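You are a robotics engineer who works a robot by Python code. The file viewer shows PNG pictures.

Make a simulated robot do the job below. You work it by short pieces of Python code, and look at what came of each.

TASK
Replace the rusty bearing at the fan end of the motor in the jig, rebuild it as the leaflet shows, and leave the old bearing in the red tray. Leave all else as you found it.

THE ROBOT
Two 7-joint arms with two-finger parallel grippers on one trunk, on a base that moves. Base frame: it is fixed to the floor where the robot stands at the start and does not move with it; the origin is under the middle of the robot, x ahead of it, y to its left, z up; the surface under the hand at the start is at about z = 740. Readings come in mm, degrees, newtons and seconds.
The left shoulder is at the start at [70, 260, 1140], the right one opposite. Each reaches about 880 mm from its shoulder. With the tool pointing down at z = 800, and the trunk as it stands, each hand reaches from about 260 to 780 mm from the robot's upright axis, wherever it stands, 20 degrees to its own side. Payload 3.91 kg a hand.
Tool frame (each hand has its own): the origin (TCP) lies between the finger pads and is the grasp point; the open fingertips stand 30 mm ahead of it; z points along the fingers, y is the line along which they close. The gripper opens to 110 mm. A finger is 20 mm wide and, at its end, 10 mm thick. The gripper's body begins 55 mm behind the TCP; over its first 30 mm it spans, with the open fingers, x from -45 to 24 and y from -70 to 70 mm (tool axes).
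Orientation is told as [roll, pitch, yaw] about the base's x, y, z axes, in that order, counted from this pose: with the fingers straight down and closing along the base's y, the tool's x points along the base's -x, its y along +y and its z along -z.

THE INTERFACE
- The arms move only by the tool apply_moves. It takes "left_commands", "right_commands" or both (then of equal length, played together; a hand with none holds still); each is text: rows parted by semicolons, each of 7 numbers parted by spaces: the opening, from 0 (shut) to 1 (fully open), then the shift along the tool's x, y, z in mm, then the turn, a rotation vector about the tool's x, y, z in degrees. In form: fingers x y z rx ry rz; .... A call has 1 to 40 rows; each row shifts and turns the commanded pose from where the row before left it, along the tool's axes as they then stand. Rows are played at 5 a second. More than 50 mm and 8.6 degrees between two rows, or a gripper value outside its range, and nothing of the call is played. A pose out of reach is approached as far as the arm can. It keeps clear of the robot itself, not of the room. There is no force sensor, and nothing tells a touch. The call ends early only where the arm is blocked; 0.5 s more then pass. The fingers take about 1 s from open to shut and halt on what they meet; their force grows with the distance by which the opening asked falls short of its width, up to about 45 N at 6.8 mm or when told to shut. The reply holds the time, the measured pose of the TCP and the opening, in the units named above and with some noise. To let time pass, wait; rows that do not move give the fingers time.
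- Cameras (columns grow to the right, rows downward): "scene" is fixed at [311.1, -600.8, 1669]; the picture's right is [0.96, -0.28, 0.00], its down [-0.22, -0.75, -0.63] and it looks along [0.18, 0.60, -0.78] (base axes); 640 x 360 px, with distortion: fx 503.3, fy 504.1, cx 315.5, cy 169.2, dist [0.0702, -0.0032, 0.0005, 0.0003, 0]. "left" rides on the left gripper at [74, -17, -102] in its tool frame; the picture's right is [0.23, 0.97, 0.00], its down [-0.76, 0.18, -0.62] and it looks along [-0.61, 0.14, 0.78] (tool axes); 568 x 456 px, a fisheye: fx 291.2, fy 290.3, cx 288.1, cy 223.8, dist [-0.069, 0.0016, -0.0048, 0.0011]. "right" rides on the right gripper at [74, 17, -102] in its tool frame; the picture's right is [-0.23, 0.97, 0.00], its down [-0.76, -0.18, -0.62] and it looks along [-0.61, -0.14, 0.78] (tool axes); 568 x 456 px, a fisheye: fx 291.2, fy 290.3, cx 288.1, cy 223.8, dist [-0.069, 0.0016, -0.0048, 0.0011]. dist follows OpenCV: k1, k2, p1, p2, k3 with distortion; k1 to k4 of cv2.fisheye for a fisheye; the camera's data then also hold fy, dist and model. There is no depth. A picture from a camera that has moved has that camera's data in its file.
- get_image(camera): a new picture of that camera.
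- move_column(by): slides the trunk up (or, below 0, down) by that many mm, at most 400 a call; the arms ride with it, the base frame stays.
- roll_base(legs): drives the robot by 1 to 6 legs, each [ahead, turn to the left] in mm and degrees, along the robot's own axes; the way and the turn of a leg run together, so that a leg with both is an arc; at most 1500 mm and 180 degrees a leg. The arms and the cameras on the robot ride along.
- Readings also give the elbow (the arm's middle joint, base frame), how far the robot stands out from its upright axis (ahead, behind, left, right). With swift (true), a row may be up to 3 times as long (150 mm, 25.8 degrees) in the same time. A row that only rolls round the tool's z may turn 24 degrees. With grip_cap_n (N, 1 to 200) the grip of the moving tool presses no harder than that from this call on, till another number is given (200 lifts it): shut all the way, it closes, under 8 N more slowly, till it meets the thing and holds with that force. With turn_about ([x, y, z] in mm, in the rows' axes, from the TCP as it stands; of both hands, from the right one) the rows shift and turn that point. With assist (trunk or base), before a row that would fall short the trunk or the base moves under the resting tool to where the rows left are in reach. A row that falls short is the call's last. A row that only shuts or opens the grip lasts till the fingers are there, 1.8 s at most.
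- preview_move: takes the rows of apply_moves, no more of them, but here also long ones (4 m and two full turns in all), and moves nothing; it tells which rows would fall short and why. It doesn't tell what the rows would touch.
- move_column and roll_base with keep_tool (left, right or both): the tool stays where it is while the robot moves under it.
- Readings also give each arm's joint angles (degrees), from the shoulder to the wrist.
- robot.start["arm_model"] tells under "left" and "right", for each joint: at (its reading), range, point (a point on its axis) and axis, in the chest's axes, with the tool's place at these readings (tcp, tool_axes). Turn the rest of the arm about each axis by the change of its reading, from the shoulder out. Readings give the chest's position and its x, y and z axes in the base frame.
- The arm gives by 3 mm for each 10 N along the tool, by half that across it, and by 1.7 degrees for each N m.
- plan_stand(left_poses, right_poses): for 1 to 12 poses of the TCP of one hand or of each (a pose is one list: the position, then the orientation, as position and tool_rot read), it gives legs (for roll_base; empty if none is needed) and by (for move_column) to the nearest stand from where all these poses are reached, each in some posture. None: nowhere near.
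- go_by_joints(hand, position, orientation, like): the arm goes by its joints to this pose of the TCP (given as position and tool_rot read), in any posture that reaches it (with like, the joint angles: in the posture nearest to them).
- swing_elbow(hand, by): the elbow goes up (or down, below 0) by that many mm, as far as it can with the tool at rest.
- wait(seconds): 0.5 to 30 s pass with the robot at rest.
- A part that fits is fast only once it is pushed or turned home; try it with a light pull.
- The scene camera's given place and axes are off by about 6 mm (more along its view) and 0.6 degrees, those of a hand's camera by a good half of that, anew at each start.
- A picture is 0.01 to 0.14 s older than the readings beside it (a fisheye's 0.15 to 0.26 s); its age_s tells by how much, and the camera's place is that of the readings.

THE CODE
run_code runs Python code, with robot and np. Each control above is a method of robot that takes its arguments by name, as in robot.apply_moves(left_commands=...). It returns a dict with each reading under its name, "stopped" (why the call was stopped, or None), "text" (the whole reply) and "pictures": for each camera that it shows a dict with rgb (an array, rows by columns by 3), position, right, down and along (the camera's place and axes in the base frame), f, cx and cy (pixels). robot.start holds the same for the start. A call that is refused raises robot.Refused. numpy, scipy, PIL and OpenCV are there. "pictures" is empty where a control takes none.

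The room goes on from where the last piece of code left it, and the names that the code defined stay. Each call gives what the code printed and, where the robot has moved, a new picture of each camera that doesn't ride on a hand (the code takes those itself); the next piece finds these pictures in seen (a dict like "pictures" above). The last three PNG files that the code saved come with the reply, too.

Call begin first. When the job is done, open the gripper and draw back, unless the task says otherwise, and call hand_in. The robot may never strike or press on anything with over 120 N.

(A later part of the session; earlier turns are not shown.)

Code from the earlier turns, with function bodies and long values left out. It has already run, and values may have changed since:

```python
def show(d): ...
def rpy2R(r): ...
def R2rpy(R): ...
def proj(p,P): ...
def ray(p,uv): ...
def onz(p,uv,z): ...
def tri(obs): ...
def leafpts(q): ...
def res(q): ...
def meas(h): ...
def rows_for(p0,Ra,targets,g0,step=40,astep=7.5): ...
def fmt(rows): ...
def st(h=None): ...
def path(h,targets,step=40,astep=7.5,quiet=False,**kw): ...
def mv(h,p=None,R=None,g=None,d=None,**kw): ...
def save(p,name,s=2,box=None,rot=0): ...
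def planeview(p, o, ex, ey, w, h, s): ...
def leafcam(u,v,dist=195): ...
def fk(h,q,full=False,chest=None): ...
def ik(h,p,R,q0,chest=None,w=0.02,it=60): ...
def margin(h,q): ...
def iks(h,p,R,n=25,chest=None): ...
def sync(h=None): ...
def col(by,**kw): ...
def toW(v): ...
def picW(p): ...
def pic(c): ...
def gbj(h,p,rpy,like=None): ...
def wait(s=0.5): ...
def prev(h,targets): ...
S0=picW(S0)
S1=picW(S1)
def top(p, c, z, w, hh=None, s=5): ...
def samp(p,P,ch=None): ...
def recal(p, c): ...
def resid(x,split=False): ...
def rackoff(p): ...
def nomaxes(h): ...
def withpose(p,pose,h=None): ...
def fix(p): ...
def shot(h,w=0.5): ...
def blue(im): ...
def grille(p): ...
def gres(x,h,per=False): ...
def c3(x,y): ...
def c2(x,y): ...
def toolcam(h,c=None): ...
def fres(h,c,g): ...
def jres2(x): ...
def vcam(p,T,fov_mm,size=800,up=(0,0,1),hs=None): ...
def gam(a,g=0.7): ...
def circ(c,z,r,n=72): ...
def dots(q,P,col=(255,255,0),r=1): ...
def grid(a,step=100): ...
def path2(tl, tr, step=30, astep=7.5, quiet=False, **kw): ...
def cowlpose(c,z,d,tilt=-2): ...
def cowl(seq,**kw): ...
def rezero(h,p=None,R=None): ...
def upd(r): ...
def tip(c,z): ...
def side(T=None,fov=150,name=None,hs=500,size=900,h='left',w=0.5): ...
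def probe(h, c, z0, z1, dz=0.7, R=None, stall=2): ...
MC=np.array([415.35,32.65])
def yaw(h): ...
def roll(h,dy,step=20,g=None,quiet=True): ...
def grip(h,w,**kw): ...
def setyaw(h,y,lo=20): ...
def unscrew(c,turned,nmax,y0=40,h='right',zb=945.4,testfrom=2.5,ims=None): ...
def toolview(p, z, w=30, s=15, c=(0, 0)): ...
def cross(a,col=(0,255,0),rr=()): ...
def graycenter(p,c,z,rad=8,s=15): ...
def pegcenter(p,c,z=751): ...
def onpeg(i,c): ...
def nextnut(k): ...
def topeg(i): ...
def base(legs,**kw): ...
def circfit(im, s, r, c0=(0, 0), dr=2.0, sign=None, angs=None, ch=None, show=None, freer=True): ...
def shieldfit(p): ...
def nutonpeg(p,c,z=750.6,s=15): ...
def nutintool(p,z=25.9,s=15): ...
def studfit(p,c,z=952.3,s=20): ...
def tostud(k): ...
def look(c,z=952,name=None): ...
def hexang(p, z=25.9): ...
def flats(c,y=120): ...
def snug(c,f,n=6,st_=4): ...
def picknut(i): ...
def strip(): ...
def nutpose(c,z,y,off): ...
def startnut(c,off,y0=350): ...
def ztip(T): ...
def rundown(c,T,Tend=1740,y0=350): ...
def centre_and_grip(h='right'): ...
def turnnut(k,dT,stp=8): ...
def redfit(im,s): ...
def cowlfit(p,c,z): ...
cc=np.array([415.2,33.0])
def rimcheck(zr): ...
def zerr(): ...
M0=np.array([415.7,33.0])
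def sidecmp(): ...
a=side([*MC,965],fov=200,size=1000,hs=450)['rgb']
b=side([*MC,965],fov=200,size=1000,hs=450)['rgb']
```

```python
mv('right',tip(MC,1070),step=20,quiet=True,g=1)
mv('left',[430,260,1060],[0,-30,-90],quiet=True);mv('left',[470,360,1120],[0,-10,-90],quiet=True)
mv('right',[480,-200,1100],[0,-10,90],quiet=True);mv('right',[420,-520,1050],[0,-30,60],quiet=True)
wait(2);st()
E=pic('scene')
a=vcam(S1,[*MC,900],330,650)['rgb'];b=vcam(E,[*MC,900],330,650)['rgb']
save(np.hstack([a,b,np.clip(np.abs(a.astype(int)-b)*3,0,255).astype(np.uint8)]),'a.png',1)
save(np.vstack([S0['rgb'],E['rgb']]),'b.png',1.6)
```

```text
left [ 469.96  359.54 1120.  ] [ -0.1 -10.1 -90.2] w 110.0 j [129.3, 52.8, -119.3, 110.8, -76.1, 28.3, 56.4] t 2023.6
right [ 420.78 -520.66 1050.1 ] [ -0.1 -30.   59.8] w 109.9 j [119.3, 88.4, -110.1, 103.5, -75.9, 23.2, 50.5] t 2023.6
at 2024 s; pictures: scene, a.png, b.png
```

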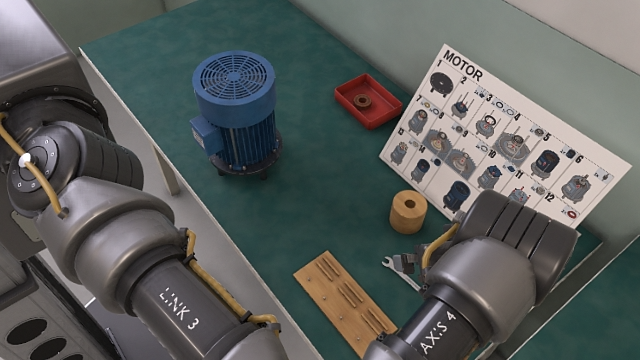

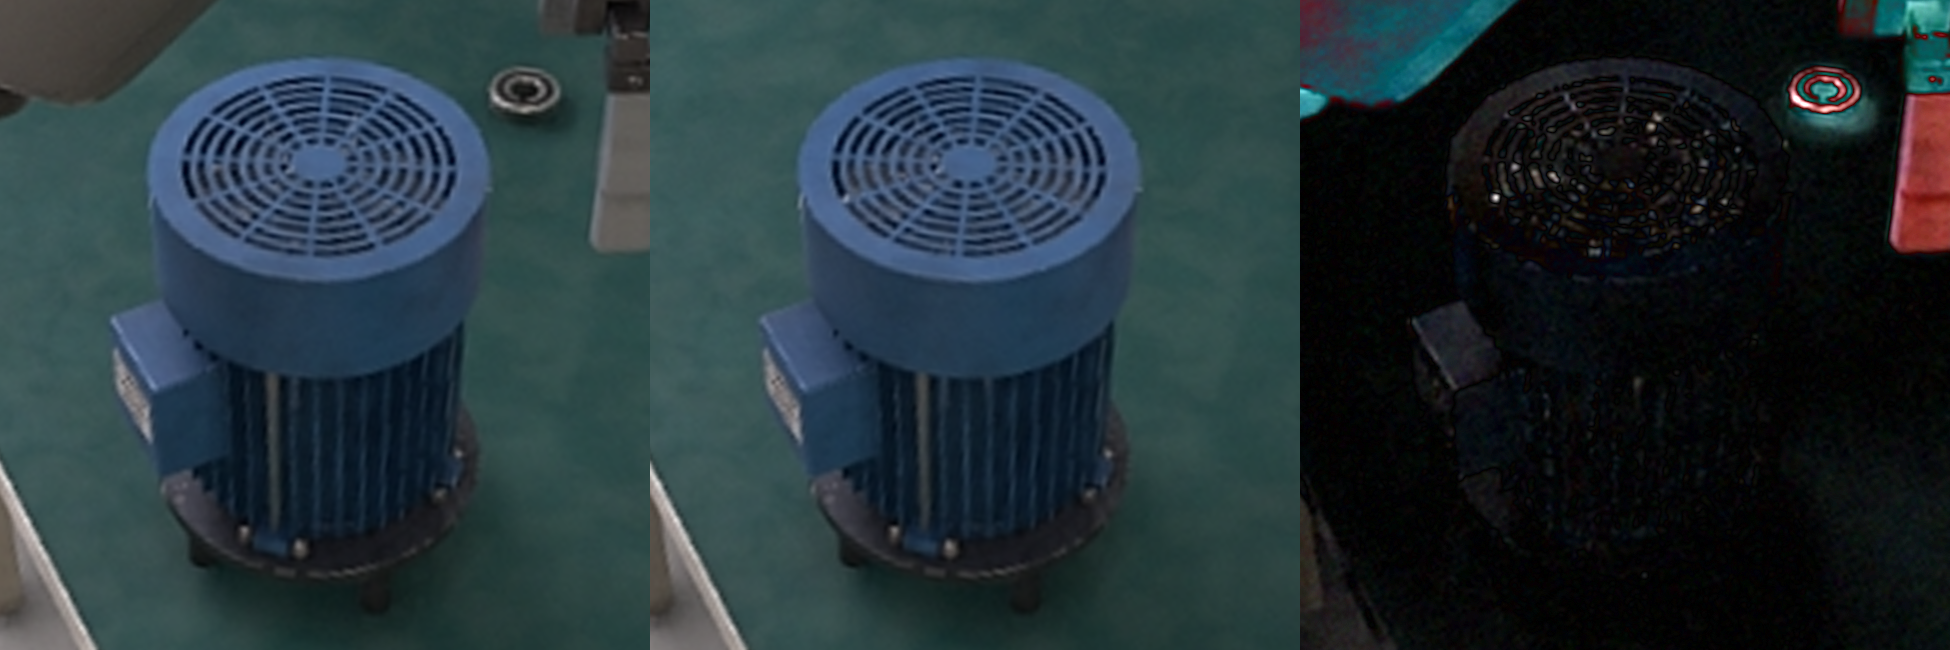

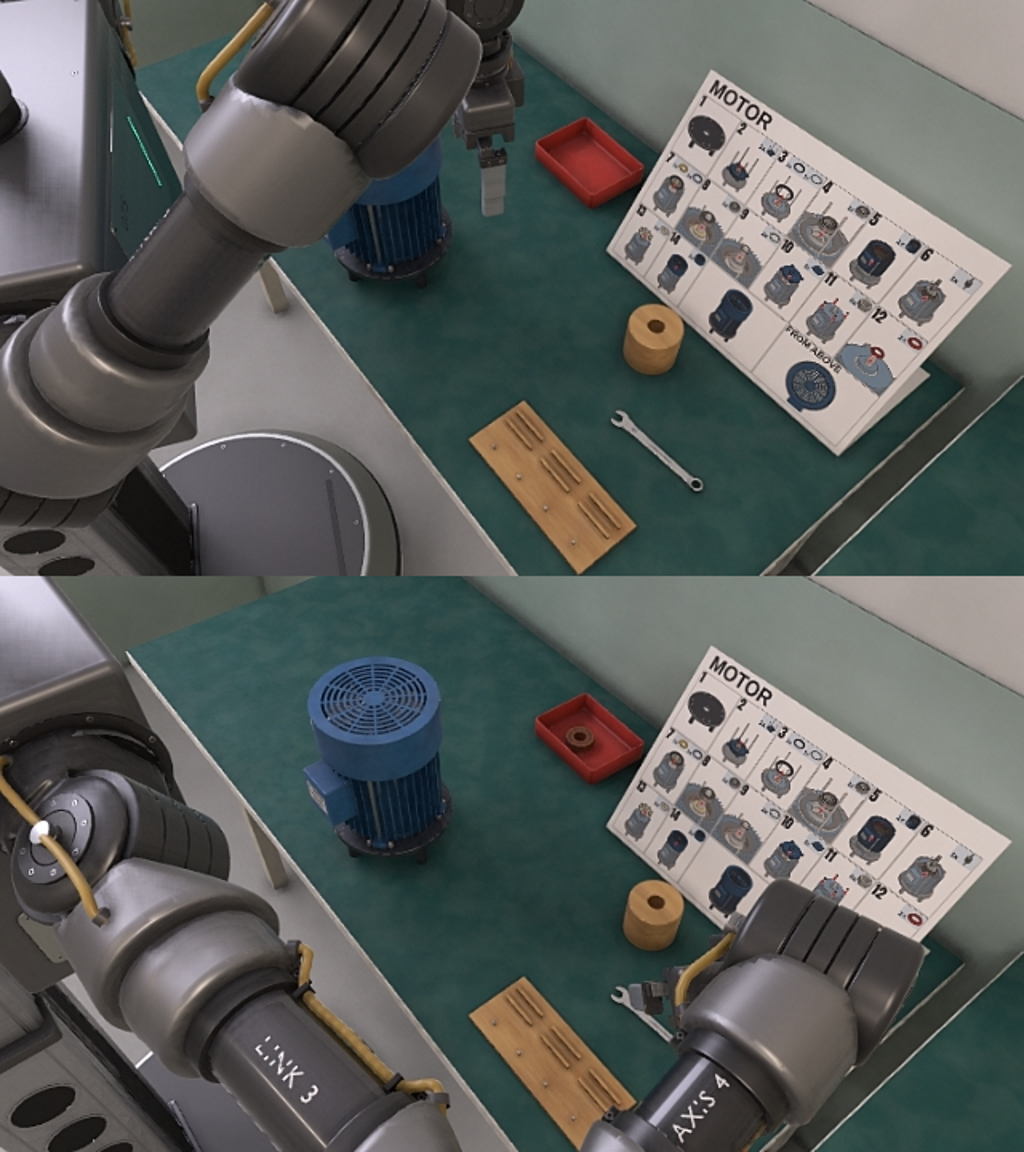

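Request:
hand_in()

```text
Handed in.
```

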